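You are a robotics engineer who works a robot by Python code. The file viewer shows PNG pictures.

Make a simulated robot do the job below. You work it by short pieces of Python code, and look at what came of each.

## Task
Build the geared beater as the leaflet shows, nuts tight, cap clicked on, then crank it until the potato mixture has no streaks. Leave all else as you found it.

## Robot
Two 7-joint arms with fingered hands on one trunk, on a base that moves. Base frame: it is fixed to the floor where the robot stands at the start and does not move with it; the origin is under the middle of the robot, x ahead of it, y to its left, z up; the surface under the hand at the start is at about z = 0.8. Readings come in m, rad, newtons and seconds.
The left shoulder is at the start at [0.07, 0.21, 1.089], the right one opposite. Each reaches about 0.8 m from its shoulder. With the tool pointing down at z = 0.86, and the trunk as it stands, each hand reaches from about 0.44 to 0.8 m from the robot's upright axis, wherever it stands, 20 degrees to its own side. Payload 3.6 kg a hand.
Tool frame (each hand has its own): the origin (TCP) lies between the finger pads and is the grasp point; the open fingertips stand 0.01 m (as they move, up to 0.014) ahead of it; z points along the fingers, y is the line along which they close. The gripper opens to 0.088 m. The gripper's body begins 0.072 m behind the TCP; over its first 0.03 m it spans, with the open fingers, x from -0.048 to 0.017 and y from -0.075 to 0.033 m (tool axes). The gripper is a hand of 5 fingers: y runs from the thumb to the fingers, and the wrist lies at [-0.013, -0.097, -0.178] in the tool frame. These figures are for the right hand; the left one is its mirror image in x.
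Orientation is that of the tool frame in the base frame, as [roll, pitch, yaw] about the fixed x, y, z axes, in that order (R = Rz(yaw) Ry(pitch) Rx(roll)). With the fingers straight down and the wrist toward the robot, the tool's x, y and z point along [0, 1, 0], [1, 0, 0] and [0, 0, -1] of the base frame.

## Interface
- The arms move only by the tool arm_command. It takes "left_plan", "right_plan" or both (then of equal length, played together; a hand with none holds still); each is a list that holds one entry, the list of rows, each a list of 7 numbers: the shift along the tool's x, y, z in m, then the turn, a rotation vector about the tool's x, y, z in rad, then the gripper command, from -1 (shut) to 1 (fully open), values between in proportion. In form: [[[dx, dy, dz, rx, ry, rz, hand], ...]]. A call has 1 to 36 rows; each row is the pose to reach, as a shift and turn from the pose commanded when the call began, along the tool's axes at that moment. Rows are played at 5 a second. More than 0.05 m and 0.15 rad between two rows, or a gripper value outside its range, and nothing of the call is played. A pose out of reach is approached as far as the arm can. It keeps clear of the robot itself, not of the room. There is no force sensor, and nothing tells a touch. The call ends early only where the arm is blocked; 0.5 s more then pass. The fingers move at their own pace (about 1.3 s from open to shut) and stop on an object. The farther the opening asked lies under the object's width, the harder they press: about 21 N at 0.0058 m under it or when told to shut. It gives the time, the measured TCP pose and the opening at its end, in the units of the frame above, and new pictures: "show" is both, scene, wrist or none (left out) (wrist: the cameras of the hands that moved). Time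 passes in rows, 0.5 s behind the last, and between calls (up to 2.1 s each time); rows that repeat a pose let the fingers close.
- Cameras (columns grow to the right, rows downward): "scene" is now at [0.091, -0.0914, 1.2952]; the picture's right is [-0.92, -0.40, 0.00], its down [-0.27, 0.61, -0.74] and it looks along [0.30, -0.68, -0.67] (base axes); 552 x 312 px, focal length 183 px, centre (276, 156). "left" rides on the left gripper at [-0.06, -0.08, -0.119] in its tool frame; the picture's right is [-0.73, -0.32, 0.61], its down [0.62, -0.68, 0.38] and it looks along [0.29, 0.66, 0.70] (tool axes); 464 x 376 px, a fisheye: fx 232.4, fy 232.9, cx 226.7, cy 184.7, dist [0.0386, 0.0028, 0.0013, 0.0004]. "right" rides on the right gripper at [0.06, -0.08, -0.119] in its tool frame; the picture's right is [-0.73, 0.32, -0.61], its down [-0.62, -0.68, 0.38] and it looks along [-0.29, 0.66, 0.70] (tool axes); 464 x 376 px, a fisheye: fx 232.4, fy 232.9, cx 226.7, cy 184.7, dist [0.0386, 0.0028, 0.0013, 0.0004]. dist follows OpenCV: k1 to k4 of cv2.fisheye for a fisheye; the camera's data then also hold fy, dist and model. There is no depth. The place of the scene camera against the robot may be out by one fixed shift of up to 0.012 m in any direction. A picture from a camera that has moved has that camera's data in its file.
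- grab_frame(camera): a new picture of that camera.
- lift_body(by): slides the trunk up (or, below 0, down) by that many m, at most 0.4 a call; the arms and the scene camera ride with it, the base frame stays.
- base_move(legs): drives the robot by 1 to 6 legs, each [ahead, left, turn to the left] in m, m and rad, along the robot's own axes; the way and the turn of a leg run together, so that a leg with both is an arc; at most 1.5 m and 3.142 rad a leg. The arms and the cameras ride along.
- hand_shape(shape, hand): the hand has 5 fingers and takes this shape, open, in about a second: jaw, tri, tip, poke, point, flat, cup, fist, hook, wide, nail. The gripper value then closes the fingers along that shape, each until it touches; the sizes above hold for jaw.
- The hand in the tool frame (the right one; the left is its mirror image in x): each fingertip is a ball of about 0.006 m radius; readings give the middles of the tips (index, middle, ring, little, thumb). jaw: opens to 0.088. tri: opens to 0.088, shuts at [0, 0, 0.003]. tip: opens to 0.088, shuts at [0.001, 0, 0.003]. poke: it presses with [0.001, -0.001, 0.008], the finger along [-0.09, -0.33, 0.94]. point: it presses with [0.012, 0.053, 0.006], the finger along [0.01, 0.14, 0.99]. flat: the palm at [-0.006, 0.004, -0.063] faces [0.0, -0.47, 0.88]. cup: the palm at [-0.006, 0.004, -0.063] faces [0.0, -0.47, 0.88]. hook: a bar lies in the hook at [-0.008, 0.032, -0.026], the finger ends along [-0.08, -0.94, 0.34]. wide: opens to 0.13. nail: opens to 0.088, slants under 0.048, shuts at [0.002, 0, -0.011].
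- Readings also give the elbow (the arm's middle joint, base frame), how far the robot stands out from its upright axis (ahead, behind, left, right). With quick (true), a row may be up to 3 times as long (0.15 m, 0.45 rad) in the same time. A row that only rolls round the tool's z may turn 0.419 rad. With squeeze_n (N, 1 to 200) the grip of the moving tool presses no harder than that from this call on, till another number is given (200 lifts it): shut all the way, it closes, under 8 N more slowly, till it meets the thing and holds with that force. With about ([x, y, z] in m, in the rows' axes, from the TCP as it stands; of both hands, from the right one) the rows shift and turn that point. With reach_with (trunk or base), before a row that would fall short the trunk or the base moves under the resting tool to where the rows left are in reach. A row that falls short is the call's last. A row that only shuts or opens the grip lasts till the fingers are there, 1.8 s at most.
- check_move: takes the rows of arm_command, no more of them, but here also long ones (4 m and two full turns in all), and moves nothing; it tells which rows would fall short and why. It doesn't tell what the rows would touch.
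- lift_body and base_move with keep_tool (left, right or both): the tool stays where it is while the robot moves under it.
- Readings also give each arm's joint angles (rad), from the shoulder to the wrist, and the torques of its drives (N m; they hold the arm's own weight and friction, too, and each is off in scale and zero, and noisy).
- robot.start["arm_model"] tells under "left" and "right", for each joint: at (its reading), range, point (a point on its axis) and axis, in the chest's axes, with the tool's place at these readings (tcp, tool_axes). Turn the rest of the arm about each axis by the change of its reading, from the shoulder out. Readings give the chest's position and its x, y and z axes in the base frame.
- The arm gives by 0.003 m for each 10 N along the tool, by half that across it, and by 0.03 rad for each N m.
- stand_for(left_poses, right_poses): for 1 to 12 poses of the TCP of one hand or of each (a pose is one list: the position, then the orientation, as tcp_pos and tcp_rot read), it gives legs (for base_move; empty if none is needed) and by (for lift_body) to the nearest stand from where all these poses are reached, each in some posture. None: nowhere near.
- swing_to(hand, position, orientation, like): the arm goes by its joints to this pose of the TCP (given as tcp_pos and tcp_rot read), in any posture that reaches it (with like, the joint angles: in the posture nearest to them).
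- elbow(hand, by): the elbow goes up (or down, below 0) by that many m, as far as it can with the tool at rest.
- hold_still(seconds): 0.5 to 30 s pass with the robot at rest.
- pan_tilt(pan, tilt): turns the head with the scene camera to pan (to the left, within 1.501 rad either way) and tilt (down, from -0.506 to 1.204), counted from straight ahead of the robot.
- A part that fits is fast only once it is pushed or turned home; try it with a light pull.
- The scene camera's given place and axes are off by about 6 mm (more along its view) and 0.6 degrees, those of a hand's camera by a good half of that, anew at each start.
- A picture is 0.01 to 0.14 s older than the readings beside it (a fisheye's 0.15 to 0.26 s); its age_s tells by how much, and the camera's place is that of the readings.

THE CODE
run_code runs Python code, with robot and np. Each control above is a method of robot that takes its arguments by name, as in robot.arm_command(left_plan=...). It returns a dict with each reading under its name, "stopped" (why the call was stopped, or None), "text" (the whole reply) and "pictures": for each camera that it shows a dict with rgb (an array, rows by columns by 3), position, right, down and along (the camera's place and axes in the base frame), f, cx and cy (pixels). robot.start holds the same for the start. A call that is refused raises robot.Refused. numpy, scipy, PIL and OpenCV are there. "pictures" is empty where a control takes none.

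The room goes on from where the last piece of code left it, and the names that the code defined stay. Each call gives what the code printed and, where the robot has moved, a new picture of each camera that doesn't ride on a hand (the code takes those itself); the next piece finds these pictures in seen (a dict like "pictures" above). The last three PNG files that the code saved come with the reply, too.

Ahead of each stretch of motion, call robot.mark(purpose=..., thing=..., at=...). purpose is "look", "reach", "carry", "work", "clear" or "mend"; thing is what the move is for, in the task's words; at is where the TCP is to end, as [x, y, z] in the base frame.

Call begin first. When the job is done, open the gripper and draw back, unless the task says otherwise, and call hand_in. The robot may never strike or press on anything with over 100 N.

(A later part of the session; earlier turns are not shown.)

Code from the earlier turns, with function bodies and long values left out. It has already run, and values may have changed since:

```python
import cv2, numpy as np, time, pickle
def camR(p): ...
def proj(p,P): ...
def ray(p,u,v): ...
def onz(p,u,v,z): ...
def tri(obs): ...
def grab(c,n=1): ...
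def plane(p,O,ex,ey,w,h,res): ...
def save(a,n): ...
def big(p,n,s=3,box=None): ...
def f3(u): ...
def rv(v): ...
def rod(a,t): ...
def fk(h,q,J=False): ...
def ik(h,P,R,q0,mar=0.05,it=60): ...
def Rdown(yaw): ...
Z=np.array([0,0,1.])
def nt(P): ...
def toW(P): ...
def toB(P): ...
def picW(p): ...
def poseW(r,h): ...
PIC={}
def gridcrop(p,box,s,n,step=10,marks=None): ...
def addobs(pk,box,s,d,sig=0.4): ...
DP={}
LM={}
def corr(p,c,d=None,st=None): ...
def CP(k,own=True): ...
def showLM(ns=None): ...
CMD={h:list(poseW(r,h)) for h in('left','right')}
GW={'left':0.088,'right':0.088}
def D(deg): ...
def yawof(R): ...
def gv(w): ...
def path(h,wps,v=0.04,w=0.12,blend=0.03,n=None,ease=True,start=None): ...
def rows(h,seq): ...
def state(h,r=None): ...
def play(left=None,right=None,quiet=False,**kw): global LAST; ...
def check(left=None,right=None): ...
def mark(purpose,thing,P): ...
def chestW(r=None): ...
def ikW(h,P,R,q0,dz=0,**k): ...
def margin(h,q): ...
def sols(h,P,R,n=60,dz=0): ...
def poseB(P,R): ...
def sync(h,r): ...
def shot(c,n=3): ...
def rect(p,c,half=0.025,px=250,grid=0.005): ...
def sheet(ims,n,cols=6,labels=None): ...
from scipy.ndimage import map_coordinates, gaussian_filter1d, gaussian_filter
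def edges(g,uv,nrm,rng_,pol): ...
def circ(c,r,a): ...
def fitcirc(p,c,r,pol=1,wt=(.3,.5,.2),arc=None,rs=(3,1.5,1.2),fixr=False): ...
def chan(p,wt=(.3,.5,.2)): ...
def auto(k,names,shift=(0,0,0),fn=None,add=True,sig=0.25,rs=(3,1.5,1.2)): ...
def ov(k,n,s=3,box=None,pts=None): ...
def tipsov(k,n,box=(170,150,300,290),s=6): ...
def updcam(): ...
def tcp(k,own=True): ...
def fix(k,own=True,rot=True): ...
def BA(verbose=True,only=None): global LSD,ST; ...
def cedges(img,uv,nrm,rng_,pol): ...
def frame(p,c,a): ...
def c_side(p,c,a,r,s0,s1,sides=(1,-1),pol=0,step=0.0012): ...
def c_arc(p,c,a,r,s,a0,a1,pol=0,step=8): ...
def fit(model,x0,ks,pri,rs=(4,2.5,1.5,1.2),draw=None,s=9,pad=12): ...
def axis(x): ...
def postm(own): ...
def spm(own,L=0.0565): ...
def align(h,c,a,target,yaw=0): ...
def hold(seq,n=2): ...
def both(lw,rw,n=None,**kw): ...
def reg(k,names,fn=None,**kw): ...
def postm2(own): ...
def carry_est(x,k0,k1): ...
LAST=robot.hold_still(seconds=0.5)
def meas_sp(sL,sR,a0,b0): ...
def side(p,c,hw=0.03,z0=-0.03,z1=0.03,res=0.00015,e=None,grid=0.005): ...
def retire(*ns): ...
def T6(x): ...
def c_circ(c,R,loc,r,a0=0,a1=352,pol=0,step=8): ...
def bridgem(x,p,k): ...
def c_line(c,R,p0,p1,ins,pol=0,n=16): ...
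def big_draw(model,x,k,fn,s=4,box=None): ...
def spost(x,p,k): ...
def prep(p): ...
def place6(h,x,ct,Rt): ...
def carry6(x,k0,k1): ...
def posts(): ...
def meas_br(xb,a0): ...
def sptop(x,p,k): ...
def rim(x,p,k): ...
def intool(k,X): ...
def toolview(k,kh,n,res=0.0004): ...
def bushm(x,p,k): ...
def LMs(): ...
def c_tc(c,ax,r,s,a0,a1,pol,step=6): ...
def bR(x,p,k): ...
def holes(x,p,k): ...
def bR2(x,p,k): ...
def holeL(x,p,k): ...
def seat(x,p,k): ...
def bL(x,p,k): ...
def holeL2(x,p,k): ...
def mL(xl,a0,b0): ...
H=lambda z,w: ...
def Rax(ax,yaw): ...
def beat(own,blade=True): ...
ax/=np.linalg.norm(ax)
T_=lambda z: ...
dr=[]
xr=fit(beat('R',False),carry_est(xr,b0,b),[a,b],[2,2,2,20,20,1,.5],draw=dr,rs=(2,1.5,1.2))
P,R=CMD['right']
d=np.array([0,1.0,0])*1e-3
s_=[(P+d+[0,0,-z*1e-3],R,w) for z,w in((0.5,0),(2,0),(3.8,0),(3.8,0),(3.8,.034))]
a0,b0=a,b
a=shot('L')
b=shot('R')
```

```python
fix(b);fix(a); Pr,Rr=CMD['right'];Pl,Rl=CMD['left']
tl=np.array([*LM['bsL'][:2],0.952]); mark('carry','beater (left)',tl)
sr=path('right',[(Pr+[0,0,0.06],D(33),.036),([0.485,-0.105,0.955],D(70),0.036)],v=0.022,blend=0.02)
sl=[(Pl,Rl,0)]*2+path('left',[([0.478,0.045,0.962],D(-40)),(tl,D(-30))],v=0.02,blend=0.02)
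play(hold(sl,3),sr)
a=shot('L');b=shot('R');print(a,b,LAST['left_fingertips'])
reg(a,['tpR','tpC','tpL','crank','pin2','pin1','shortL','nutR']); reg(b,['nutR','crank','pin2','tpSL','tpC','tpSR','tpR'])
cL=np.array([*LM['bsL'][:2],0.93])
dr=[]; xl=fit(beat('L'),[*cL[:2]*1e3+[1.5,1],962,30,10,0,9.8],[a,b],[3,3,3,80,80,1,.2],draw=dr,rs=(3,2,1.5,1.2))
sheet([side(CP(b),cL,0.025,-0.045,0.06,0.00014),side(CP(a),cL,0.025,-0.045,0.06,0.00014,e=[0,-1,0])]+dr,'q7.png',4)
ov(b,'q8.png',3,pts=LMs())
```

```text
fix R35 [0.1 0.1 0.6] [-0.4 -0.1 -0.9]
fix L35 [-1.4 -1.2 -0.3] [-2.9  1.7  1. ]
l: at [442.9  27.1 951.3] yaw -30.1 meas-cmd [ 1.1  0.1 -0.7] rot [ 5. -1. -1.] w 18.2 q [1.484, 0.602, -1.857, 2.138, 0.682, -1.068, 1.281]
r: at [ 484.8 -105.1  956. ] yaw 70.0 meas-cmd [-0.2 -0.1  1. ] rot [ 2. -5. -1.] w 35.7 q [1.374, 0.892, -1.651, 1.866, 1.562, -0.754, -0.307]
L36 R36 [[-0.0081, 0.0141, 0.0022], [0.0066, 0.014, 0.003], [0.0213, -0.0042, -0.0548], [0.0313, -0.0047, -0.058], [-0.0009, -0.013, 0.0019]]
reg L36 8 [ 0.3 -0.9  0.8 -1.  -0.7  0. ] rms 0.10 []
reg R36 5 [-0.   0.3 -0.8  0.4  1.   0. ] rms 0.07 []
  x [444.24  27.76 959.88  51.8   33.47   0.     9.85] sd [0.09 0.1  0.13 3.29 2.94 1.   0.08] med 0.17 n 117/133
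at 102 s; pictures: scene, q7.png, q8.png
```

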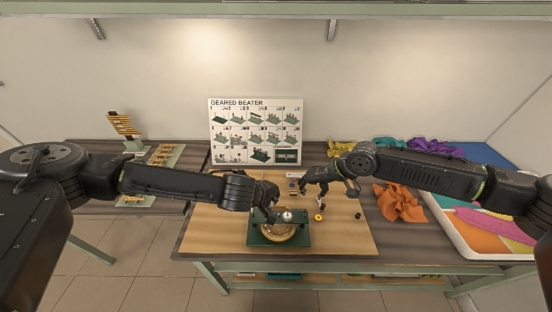

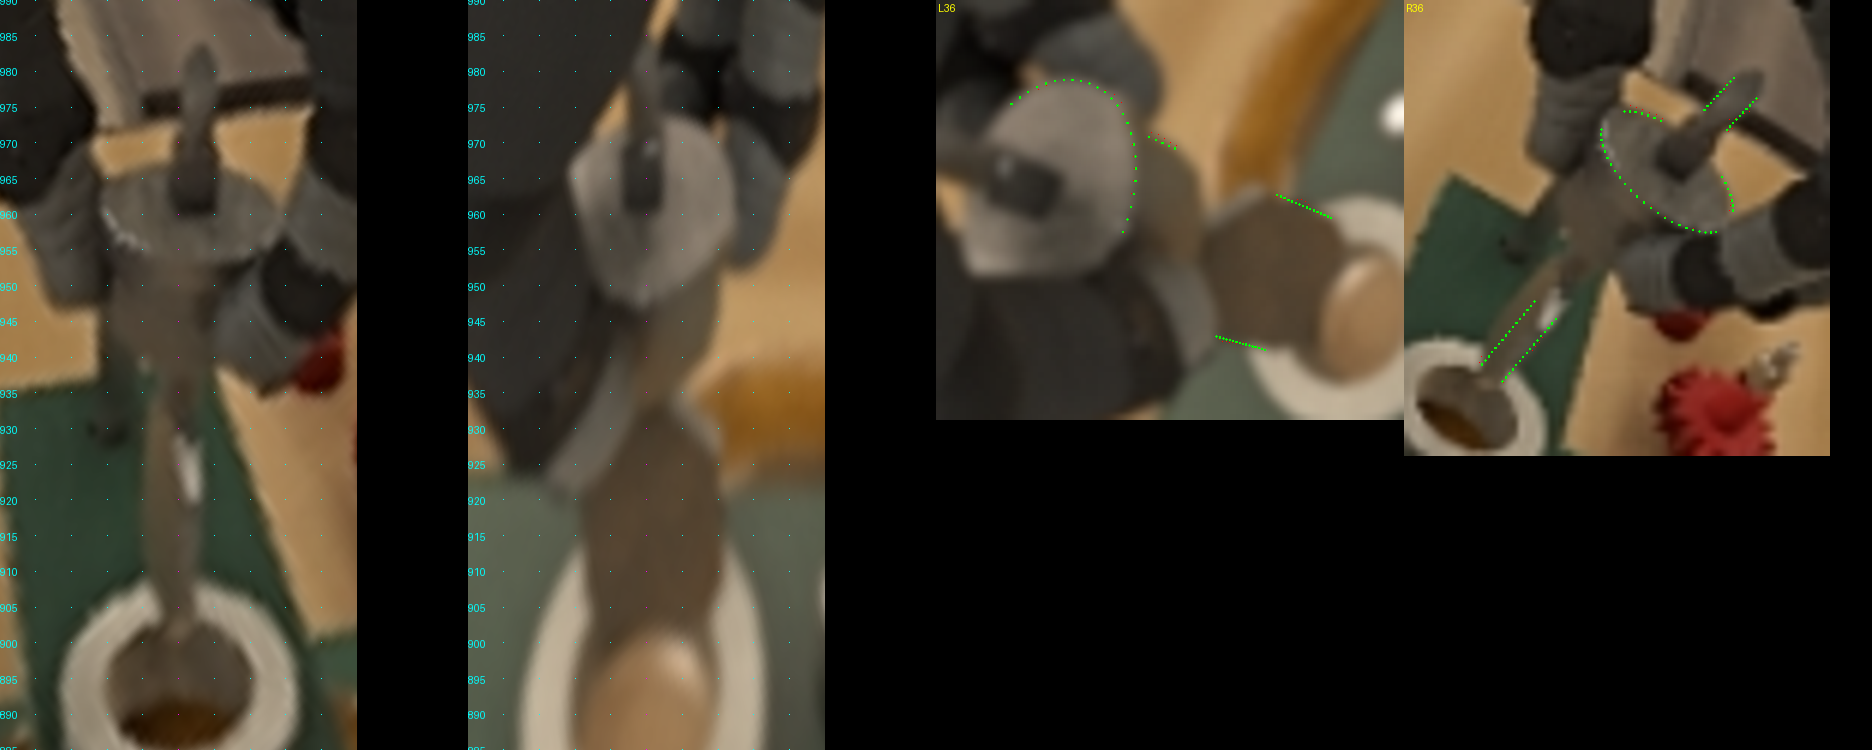

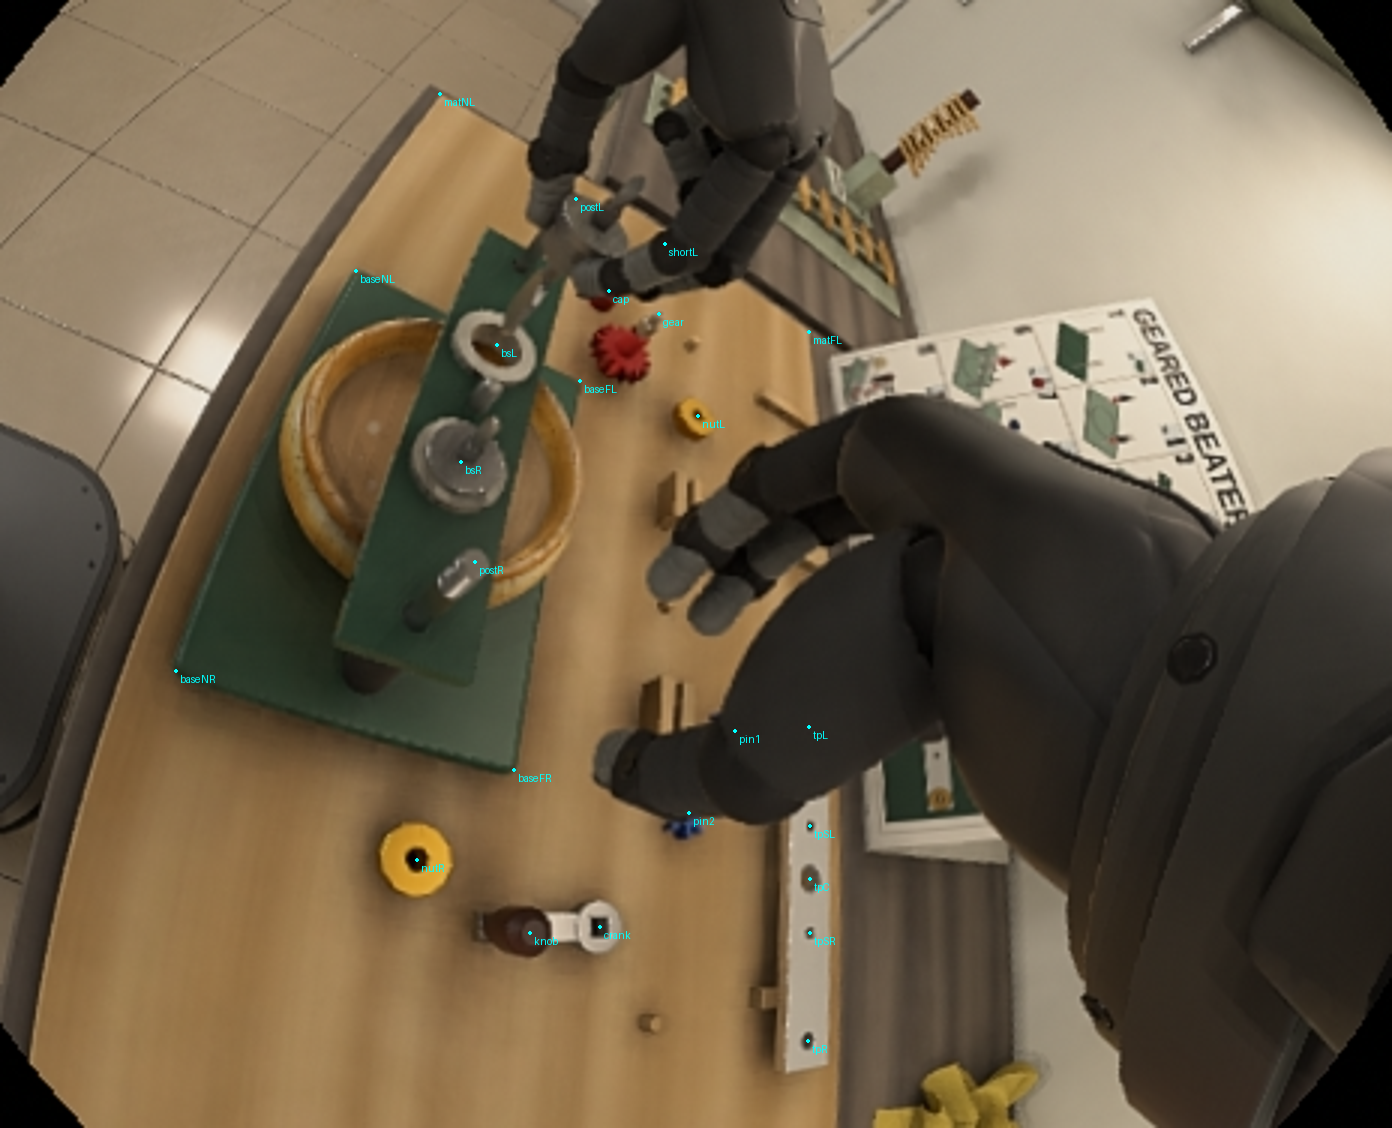

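```python
fix(a); ax=axis(xl[3:5]); ax/=np.linalg.norm(ax)
T_=lambda z:align('left',xl[:3]*1e-3,ax,[*LM['bsL'][:2],z*1e-3])+(0,)
mark('work','beater (left)',T_(915)[0])
s_=path('left',[T_(957)],n=3)+[T_(z) for z in(954,950,945,938,930,923,918,915)]
play(left=hold(s_,3))
a0,b0=a,b; a=shot('L');b=shot('R');print(a,b,LAST['left_fingertips']); DP[b]=DP[b0].copy()
reg(a,['tpR','tpC','tpL','crank','pin2','pin1','shortL','nutR']); reg(b,['nutR','crank','pin2','tpSL','tpC','tpSR','tpR'])
dr=[]; xl=fit(beat('L',False),carry_est(xl,a0,a),[a,b],[2,2,2,20,20,1,.5],draw=dr,rs=(2,1.5,1.2))
sheet([side(CP(b),LM['bsL'],0.03,-0.02,0.05,0.00013),side(CP(a),LM['bsL'],0.03,-0.025,0.045,0.00013,e=[0,-1,0])]+dr,'q9.png',4); print(LM['bsL'])
```

```text
fix L36 [ 0.9  0.5 -0.7] [ 3.9 -3.6 -2.6]
l: at [441.2  25.6 908.4] yaw -30.2 meas-cmd [ 0.4 -1.3  2.1] rot [1. 2. 1.] w 16.8 q [1.386, 0.559, -1.915, 2.089, 0.496, -1.084, 1.337]
L37 R37 [[-0.0068, 0.0128, 0.0028], [0.0084, 0.0129, 0.0028], [0.0213, -0.0042, -0.0548], [0.0313, -0.0047, -0.058], [-0.0002, -0.0137, 0.0028]]
reg L37 7 [ 0.5  0.  -0.5 -1.1 -0.1 -0.6] rms 0.11 []
reg R37 5 [ 0.  -0.1 -0.7 -0.   0.8 -0.1] rms 0.04 []
  x [442.4   27.13 916.41   4.95 -11.78   0.     9.85] sd [ 0.17  0.1   0.19 10.4  13.68  1.    0.5 ] med 0.18 n 50/60
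[0.4419 0.027  0.8945]
at 105 s; pictures: scene, q9.png
```

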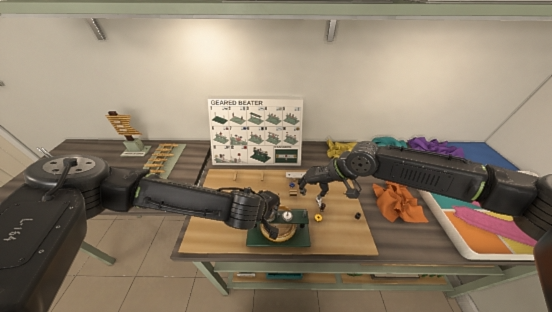

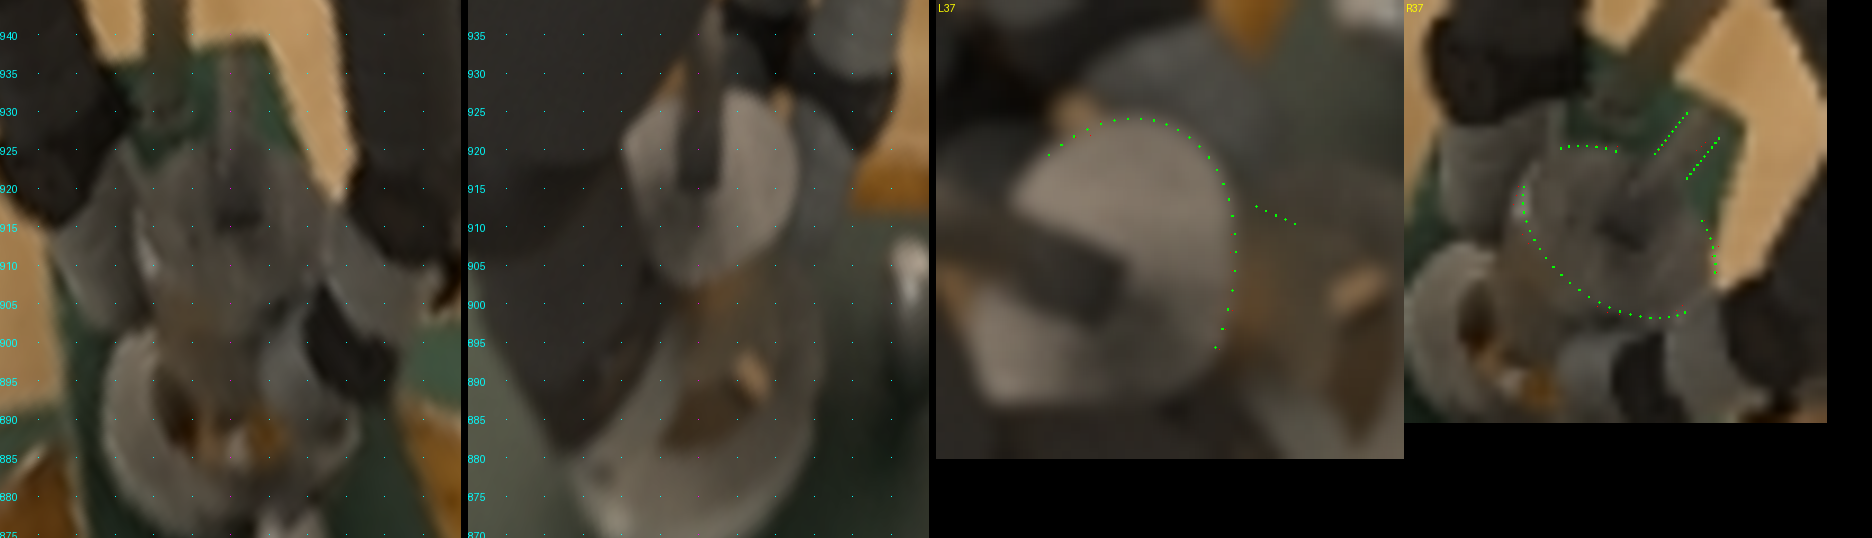

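```python
fix(a); P,R=CMD['left']; d=np.array([-0.4,-0.2,0])*1e-3
s_=[(P+d+[0,0,-z*1e-3],R,w) for z,w in((1,0),(3,0),(5,0),(5,0),(5,.034))]
play(left=hold(s_,1))
a0,b0=a,b; a=shot('L');b=shot('R');print(a,b); DP[b]=DP[b0].copy()
reg(a,['tpR','tpC','tpL','crank','pin2','pin1','shortL','nutR']); reg(b,['nutR','crank','pin2','tpSL','tpC','tpSR','tpR'])
sheet([side(CP(b),LM['bsL'],0.03,-0.02,0.05,0.00013),side(CP(a),LM['bsL'],0.03,-0.025,0.045,0.00013,e=[0,-1,0]),side(CP(a),LM['bsR'],0.03,-0.025,0.045,0.00013,e=[0,-1,0]),side(CP(b),[.442,-.001,.895],0.03,-0.025,0.045,0.00013)],'q10.png',4)
def gearfit(x,p,k):
    c=x[:3]*1e-3; return c_side(p,c,axis(x[4:6]),x[3]*1e-3,0.007,0.016,pol=0,step=.001)
def teeth_phase(p,c,r0,r1,n,wt,amask=None,zs=(0,)):
    an=np.radians(np.arange(0,360,1.5)); g=p['rgb'].astype(float)@np.array(wt); best=None
    for dz in zs:
        pr=np.mean([map_coordinates(g,proj(p,circ(np.array(c)+[0,0,dz],r,an))[:,::-1].T,order=3,mode='nearest') for r in np.linspace(r0,r1,5)],0)
        pr=pr-gaussian_filter1d(pr,240/n*.5,mode='wrap'); m=np.ones(len(an),bool) if amask is None else amask(np.degrees(an))
        z=(pr*np.exp(1j*n*an))[m].mean(); res=(round(abs(z),2),round(np.degrees(np.angle(z))/n%(360/n),1),dz)
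        if best is None or res[0]>best[0]: best=res
    return best
dr=[]; xg=fit(gearfit,[*LM['gear'][:2]*1e3,829,6.8,0,0],['R31','L19','L4','R33'],[3,3,.01,1,1,1],draw=dr,rs=(2.5,1.5,1.2))
ims=[rect(CP(k),[*xg[:2]*1e-3,z],0.025,380) for k,z in(('R31',.829),('L19',.829),('L31',.829),('L32',.829),('L33',.829))]
sheet(ims+dr,'q11.png',5)
```

```text
fix L37 [ 1.  -0.3  1.2] [ 1.4  2.3 -0.5]
l: at [439.5  26.5 902. ] yaw -30.2 meas-cmd [-1.9  0.1 -0.5] rot [-0. -0.  1.] w 33.6 q [1.37, 0.557, -1.918, 2.084, 0.475, -1.082, 1.344]
L38 R38
reg L38 7 [-0.1  0.  -0.4 -0.2  0.2  0. ] rms 0.06 []
reg R38 5 [-0.  -0.  -0.6  0.2  0.7 -0. ] rms 0.06 []
  x [529.92 141.32 829.     7.53   0.     0.  ] sd [0.12 0.18 0.01 0.1  1.   1.  ] med 0.37 n 34/57
at 107 s; pictures: scene, q10.png, q11.png
```

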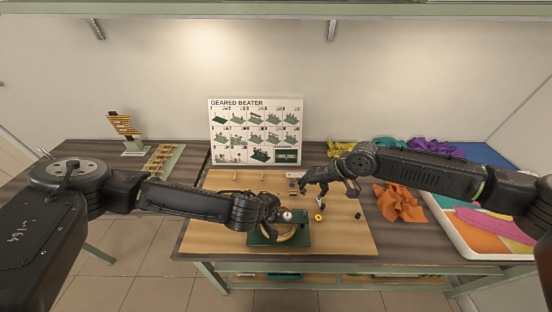

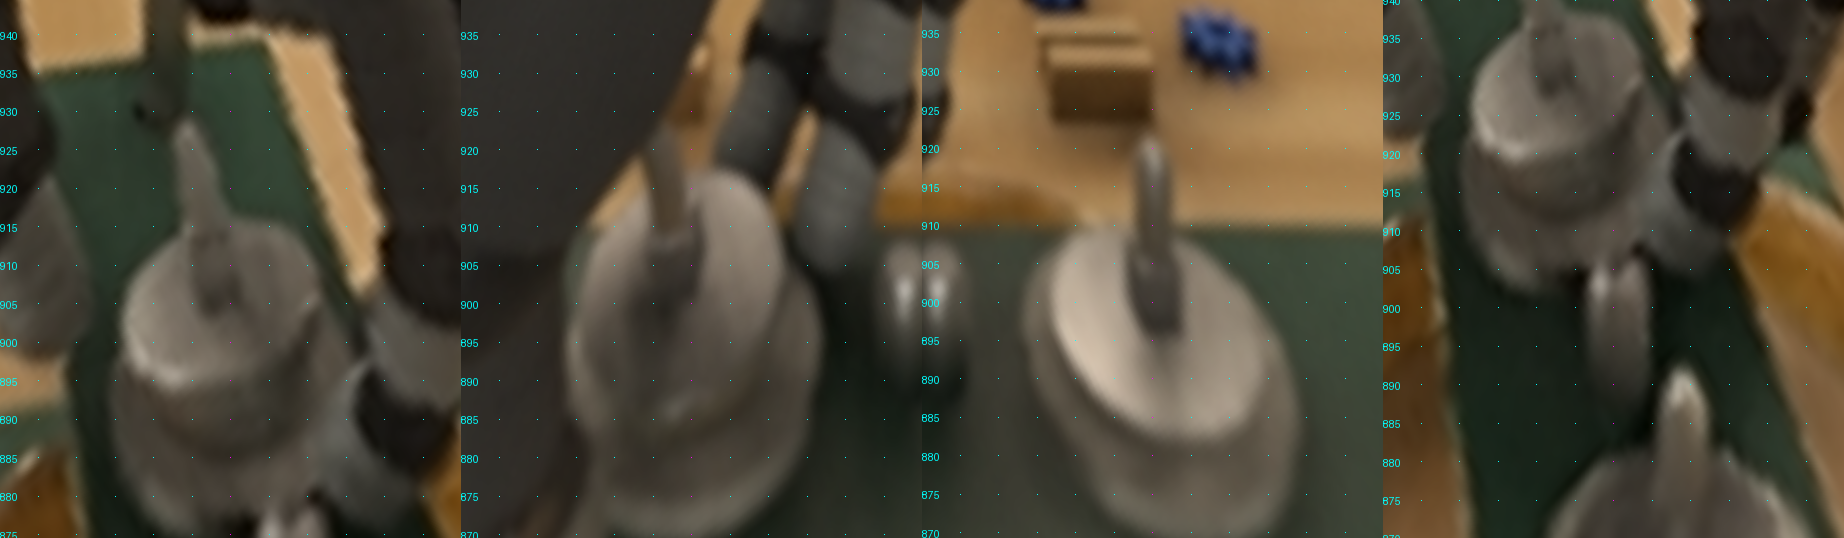

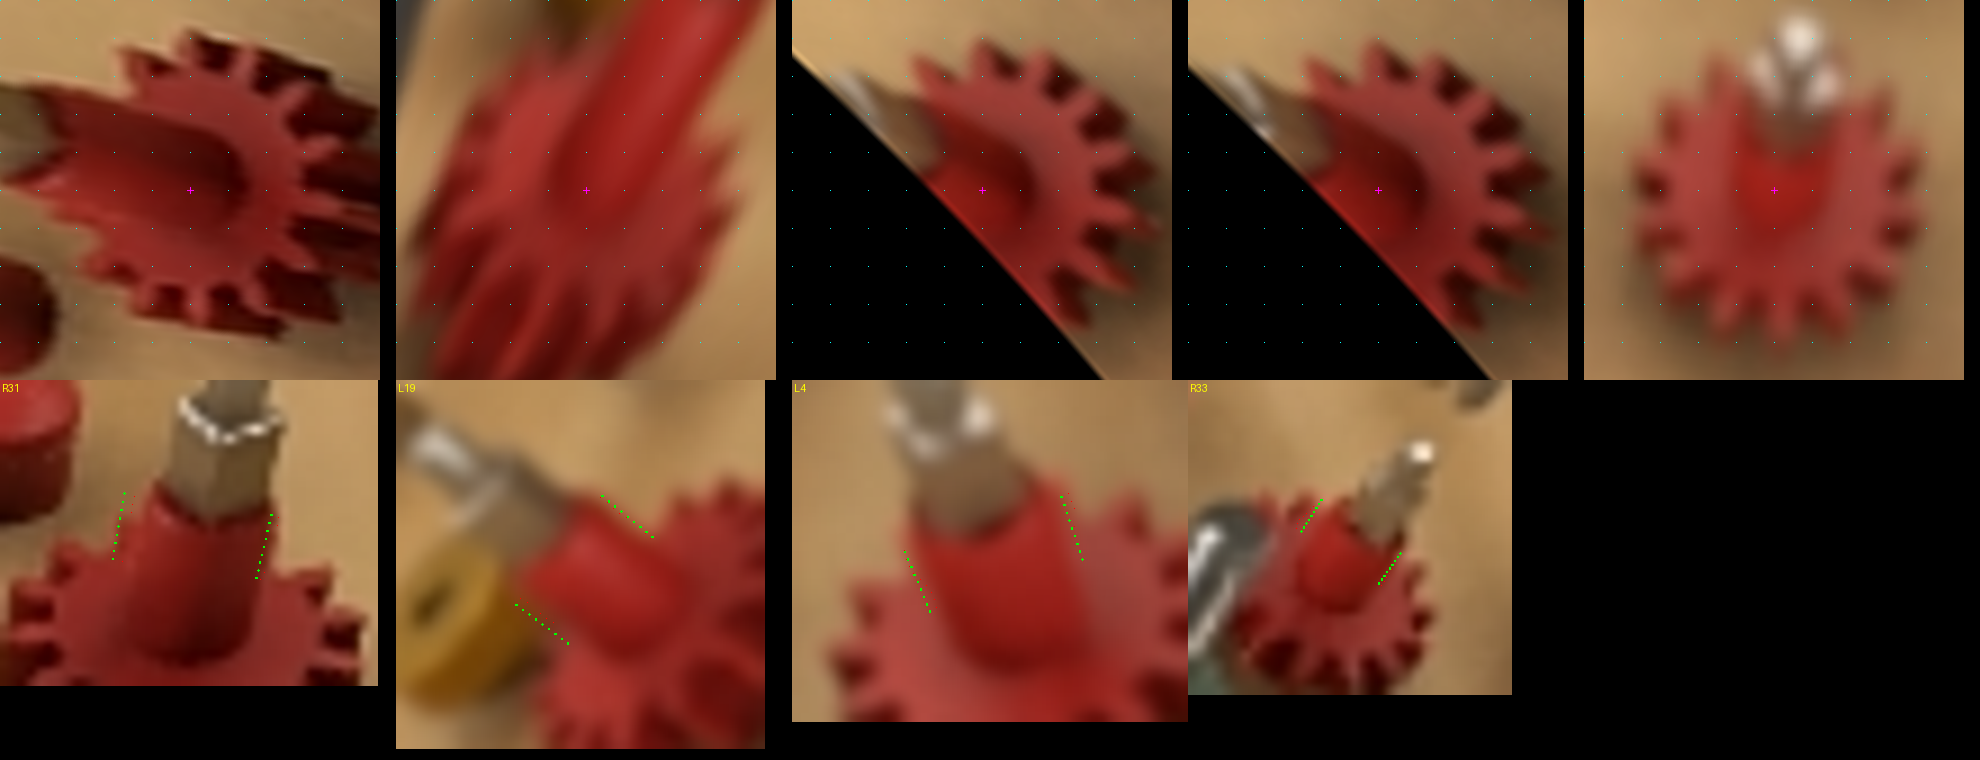

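```python
fix(a); R=D(-30); H=lambda z,w:(np.array([*LM['bsL'][:2],z*1e-3]),R,w)
s_=[H(909,.034),H(917,.034),H(918,.022),H(918,.013),H(917,.010),H(915,.010),H(912,.010),H(909.5,.010),H(907.5,.010)]
mark('mend','beater (left)',s_[-1][0]); play(left=hold(s_,2))
a0,b0=a,b; a=shot('L');b=shot('R');print(a,b,LAST['left_fingertips']); DP[b]=DP[b0].copy()
reg(a,['tpR','tpC','tpL','crank','pin2','pin1','shortL','nutR']); reg(b,['nutR','crank','pin2','tpSL','tpC','tpSR','tpR'])
sheet([side(CP(b),LM['bsL'],0.03,-0.02,0.05,0.00013),side(CP(a),LM['bsL'],0.03,-0.025,0.045,0.00013,e=[0,-1,0])],'q12.png',4)
```

```text
fix L38 [-2.1  0.2 -1.3] [ 0.3 -0.9  0.9]
l: at [442.1  26.6 907.6] yaw -30.0 meas-cmd [ 0.2 -0.4  0.1] rot [-5.  2. -0.] w 9.0 q [1.382, 0.586, -1.89, 2.068, 0.565, -1.014, 1.304]
L39 R39 [[-0.0068, 0.0115, 0.0033], [0.0068, 0.0113, 0.0041], [0.0213, -0.0055, -0.047], [0.0299, -0.0066, -0.0526], [-0.0003, -0.0113, 0.0019]]
reg L39 8 [ 0.5  0.9 -1.3  0.2 -1.1 -1.1] rms 0.18 [('nutR', [-0.0, 0.6])]
reg R39 5 [ 0.  -0.  -0.7  0.2  0.8 -0. ] rms 0.08 []
at 111 s; pictures: scene, q12.png
```

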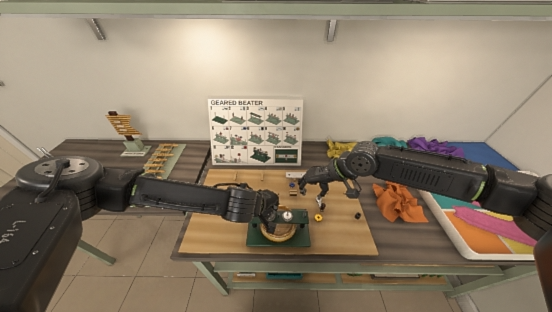

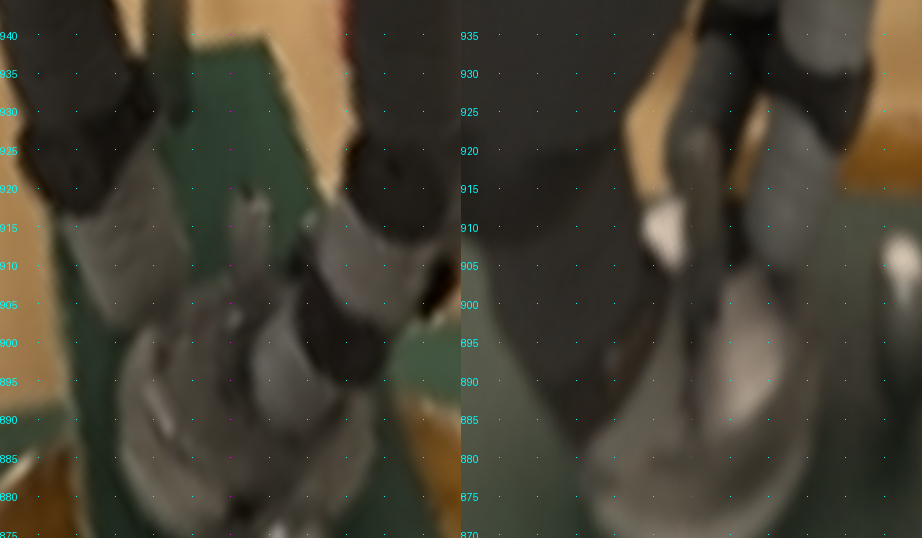

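```python
for k,z in(('R32',0),('R27',0),('R6',0),('R4',0),('R3',0),('L32',0),('L31',0)):
    if k=='R32': reg(k,['tpSR','tpR','crank'])
    if k=='L32': reg(k,['nutL','tpL','tpC','pin1','crank','nutR'])
    print(k,'pin2',teeth_phase(CP(k),LM['pin2'],.0075,.0095,8,(-.3,0,1)),'pin1',teeth_phase(CP(k),LM['pin1'],.0075,.0095,8,(-.3,0,1)))
fix(a);fix(b); Pl,Rl=CMD['left'];Pr,Rr=CMD['right']
gl=np.array([0.5295,0.1402,0.841]); gr=np.array([*LM['pin2'][:2],0.8205])
mark('reach','pinion',gr)
LAST=robot.hand_shape(shape='tip',hand='right'); GW['right']=0.088
mark('reach','red gear',gl)
sl=path('left',[(Pl+[0,0,0.045],D(-30),.016),([0.522,0.13,0.95],D(-42),.032),(gl+[0,0,0.05],D(-45)),(gl+[0,0,0.01],)],v=0.028,blend=0.018); sl+=path('left',[(gl,)],n=2,start=sl[-1])
sr=path('right',[(gr+[-0.01,0,0.09],D(69.5),.04),(gr+[0,0,0.05],D(69.5),.036),(gr+[0,0,0.01],)],n=len(sl)-2,blend=0.02); sr+=path('right',[(gr,)],n=2,start=sr[-1])
play(hold(sl,2),sr)
a=shot('L');b=shot('R');print(a,b,LAST['right_fingertips']); ov(a,'x9.png',pts=LMs());ov(b,'x10.png',pts=LMs())
```

```text
reg R32 2 [ 0.3  0.7 -0.3  0.7  0.   0.6] rms 0.03 []
R32 pin2 (np.float64(11.6), np.float64(1.6), 0) pin1 (np.float64(0.62), np.float64(21.4), 0)
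R27 pin2 (np.float64(6.37), np.float64(0.9), 0) pin1 (np.float64(0.07), np.float64(8.0), 0)
R6 pin2 (np.float64(5.37), np.float64(0.4), 0) pin1 (np.float64(0.08), np.float64(18.0), 0)
R4 pin2 (np.float64(10.39), np.float64(2.2), 0) pin1 (np.float64(7.2), np.float64(5.1), 0)
R3 pin2 (np.float64(8.56), np.float64(1.8), 0) pin1 (np.float64(5.57), np.float64(4.7), 0)
reg L32 6 [ 0.1 -0.7  0.4 -0.2 -0.3 -0.3] rms 0.05 []
L32 pin2 (np.float64(0.29), np.float64(41.6), 0) pin1 (np.float64(5.82), np.float64(5.5), 0)
L31 pin2 (np.float64(2.4), np.float64(2.7), 0) pin1 (np.float64(6.29), np.float64(5.5), 0)
fix L39 [ 0.6 -0.   0.1] [-4.3  1.6 -2.8]
fix R39 [0.1 0.6 0.5] [ 1.2 -4.7 -1.1]
l: at [529.3 143.5 842.5] yaw -44.7 meas-cmd [-0.2  3.3  1.5] rot [-1.  3.  5.] w 29.1 q [1.4, 0.731, -2.044, 1.616, 1.086, -0.372, 0.428]
r: at [ 598.8 -104.7  818.6] yaw 69.6 meas-cmd [-0.   0.2 -1.9] rot [2. 4. 1.] w 36.6 q [1.089, 0.457, -1.485, 0.953, 1.859, -0.771, -1.004]
L40 R40 [[0.0, 0.0244, 0.0032], [-0.0072, -0.0028, -0.0396], [-0.0202, -0.0061, -0.0479], [-0.0306, -0.007, -0.052], [0.0001, -0.0254, 0.0025]]
at 115 s; pictures: scene, x9.png, x10.png
```

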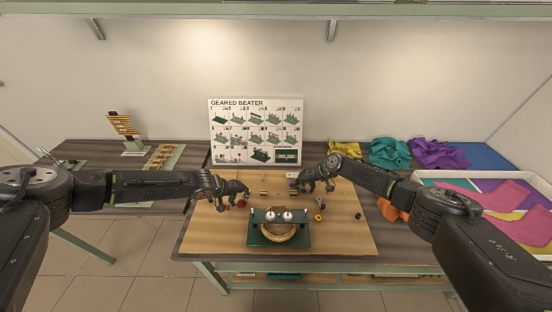

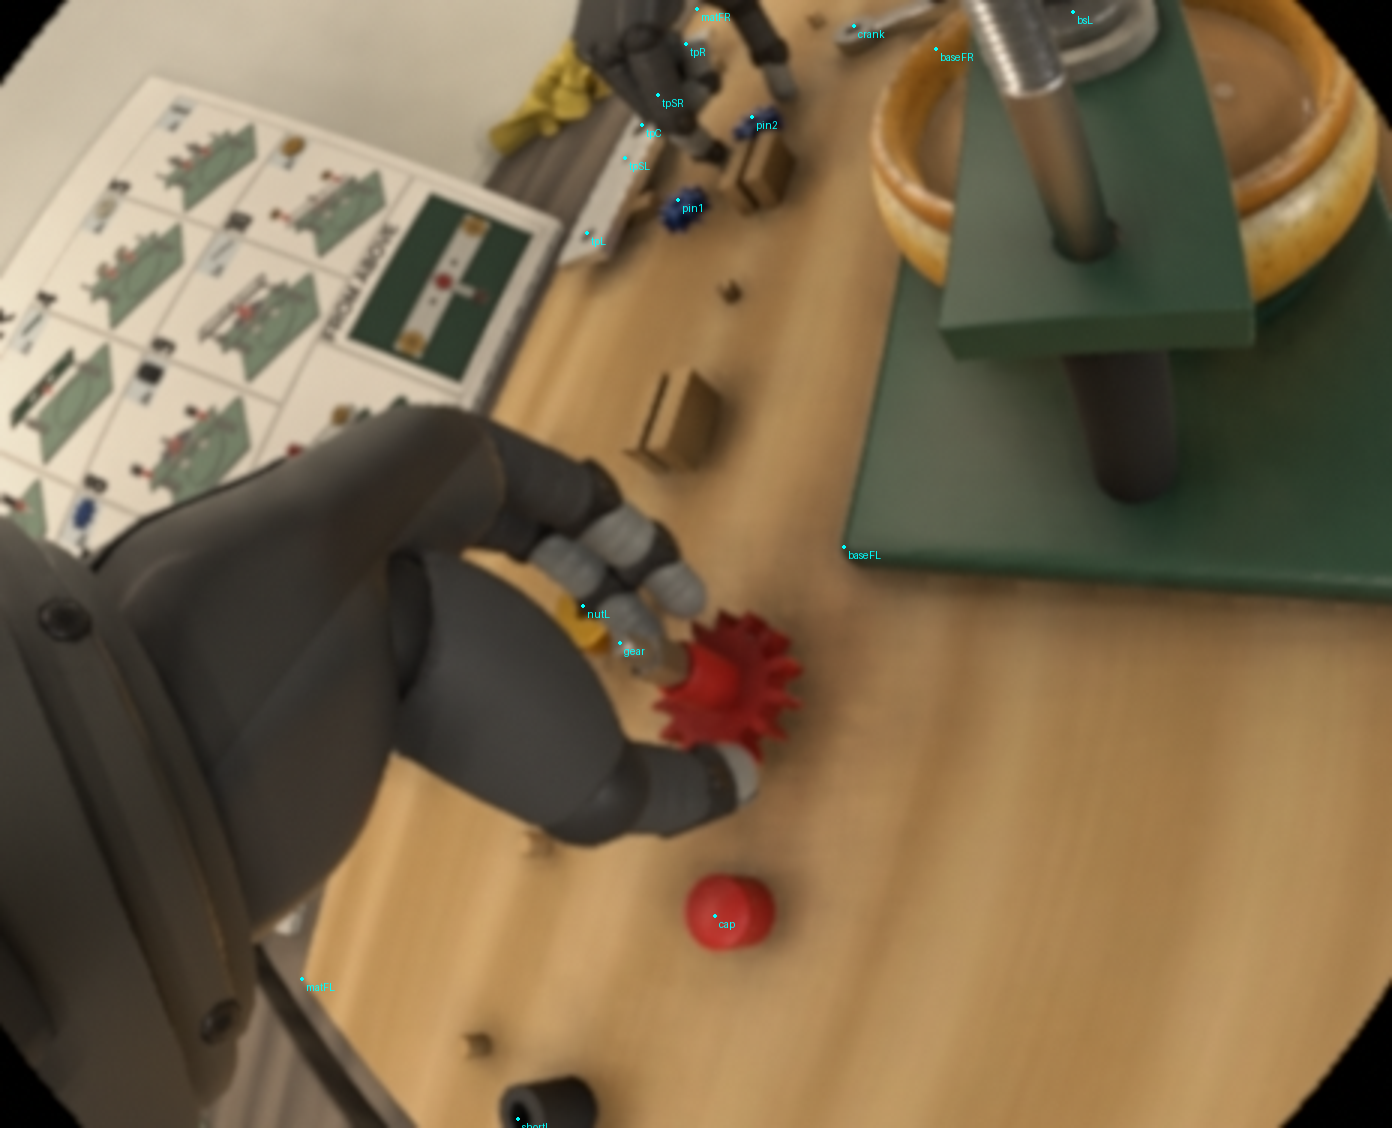

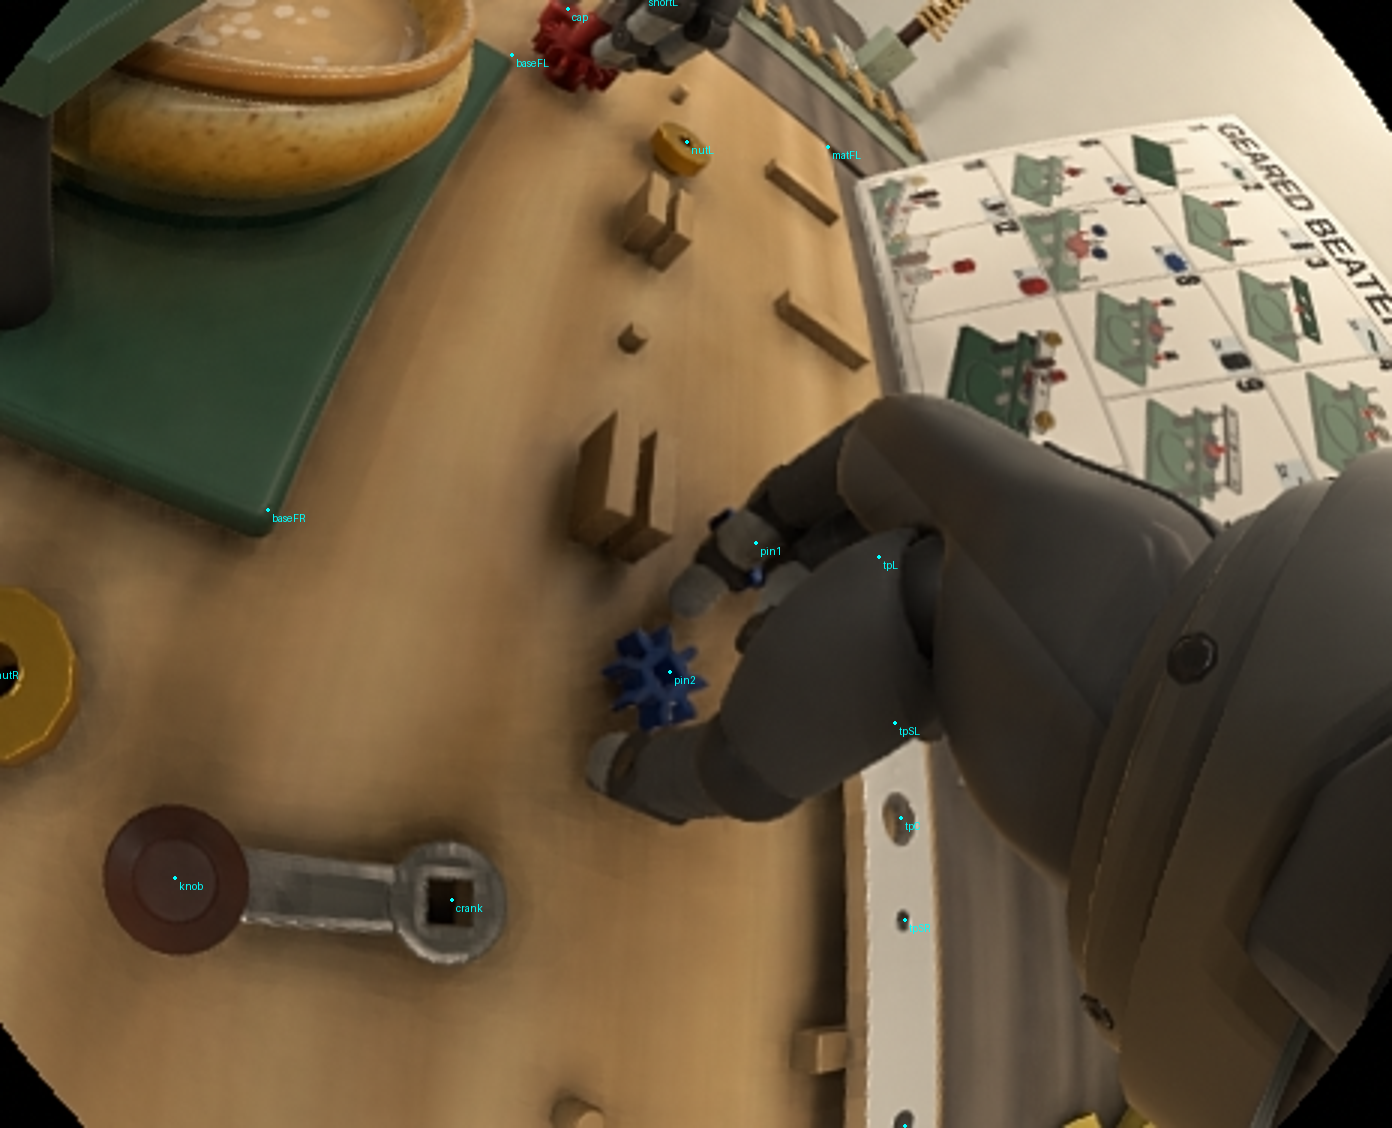

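```python
reg(a,['tpL','pin1','shortL'],'r1.png'); reg(b,['nutL','pin2','tpC','tpSR'])
def gear_c(x,p,k):
    c=x[:3]*1e-3
    return c_arc(p,c,Z,x[3]*1e-3,0,-70,70,0,10)
def gear_score(ks,c,ph):
    s=0
    for k in ks:
        p=CP(k); g=p['rgb'][...,0].astype(float); v=p['position']-c; va=np.arctan2(v[1],v[0])
        an=np.radians(ph+22.5*np.arange(16)); an=an[np.cos(an-va)>-0.1]
        for r in(.0165,.0178,.019):
            f=lambda a_:map_coordinates(g,proj(p,circ(c,r,a_))[:,::-1].T,order=1,mode='nearest')
            s+=(f(an)-0.5*f(an+np.radians(11.25))-0.5*f(an-np.radians(11.25))).mean()
    return s/len(ks)/3
from scipy.optimize import minimize
res=minimize(lambda x:-gear_score(['R31','L40','L4','R33','L33','L19'],np.array(x[:3])*1e-3,x[3]),[529.5,140.3,829,1],method='Nelder-Mead',options=dict(initial_simplex=np.array([529.5,140.3,829,1])+np.vstack([np.zeros(4),np.eye(4)*[1,1,1,2]]))); print(res.x,res.fun); xg=res.x
sheet([rect(CP(a),xg[:3]*1e-3,0.025,440),rect(CP('R31'),xg[:3]*1e-3,0.025,440),rect(CP(b),LM['pin2'],0.016,440),rect(CP(b),LM['crank'],0.016,440),rect(CP(b),LM['knob'],0.016,440),side(CP(a),xg[:3]*1e-3,.03,-.025,.04,.00015),side(CP('L19'),xg[:3]*1e-3,.03,-.025,.04,.00015)],'r2.png',4)
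print(intool(a,xg[:3]*1e-3),intool(b,LM['pin2']),teeth_phase(CP(b),LM['pin2'],.0075,.0095,8,(-.3,0,1)))
```

```text
reg L40 2 [-0.3 -0.3  0.7 -0.8 -0.5 -0.3] rms 0.14 []
reg R40 3 [ 0.3  0.2  0.3  0.1 -0.3 -0.1] rms 0.02 []
[526.3966 139.5973 830.4166   3.0488] -12.949667620529773
[-3.5  0.3 12. ] [-0.1 -1.3 -1.9] (np.float64(4.98), np.float64(2.5), 0)
at 115 s; pictures: r1.png, r2.png
```

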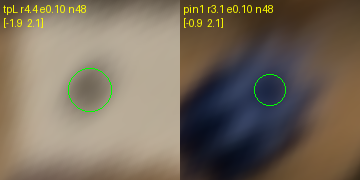

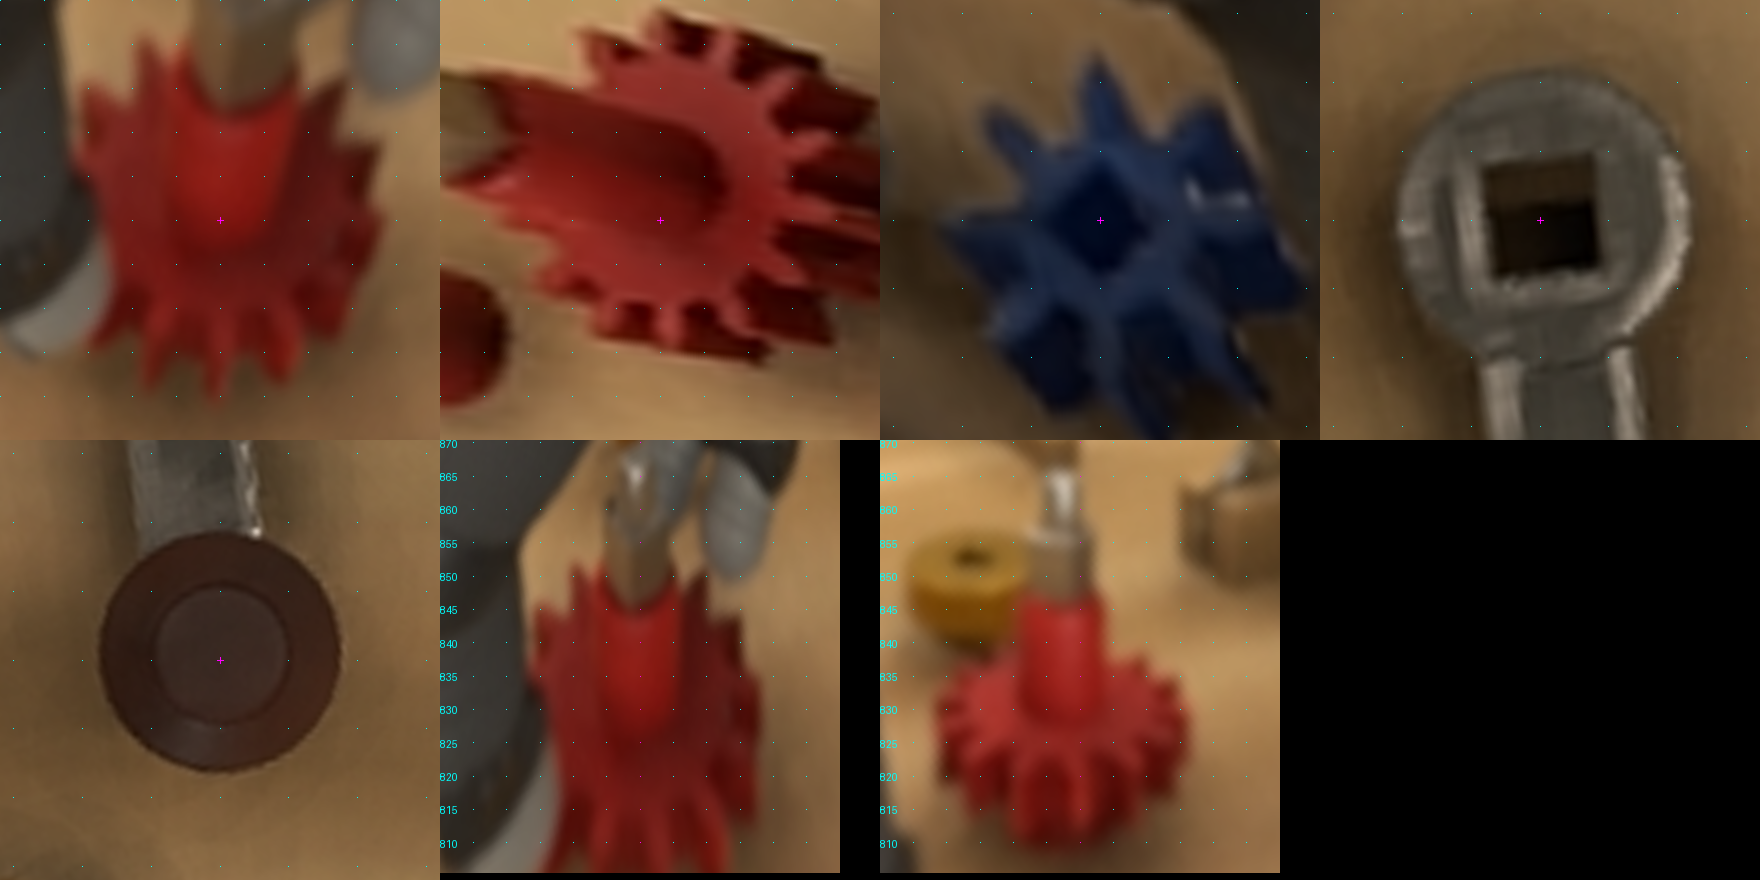

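```python
fix(a);fix(b)
gl=np.array([0.5299,0.1399,0.8415]); gr=np.array([*LM['pin2'][:2],0.8215])
play([(gl,D(-45),.028),(gl,D(-45),.026),(gl,D(-45),0)],[(gr,D(69.5),.034),(gr,D(69.5),.032),(gr,D(69.5),0)],squeeze_n=8)
print(LAST['left_fingertips'],LAST['right_fingertips'])
a=shot('L');b=shot('R');print(a,b)
sheet([ov(a,None,7,(185,170,295,280),{}),ov(b,None,7,(160,170,270,280),{})],'w3.png',2)
```

```text
fix L40 [-0.8  2.1  1.4] [0.3 3.6 6.2]
fix R40 [ 0.4  1.2 -0.6] [3.8 2.2 2.2]
l: at [530.5 139.8 841. ] yaw -45.3 meas-cmd [ 0.6 -0.1 -0.5] rot [-3. -7. -4.] w 5.3 q [1.395, 0.724, -2.04, 1.611, 1.079, -0.368, 0.426]
r: at [ 599.8 -106.2  820.6] yaw 69.5 meas-cmd [ 1.  -1.3 -0.9] rot [-7. -4.  0.] w 15.2 q [1.094, 0.468, -1.494, 0.97, 1.845, -0.764, -0.988]
[[-0.0077, 0.0081, 0.004], [0.0087, 0.0095, 0.0038], [0.0206, -0.0064, -0.051], [0.03, -0.0064, -0.0554], [-0.001, -0.011, 0.0035]] [[0.0012, 0.0148, 0.0025], [-0.0069, -0.0025, -0.0469], [-0.0207, -0.0059, -0.0517], [-0.0296, -0.0068, -0.056], [-0.0005, -0.012, 0.0018]]
L41 R41
at 117 s; pictures: scene, w3.png
```

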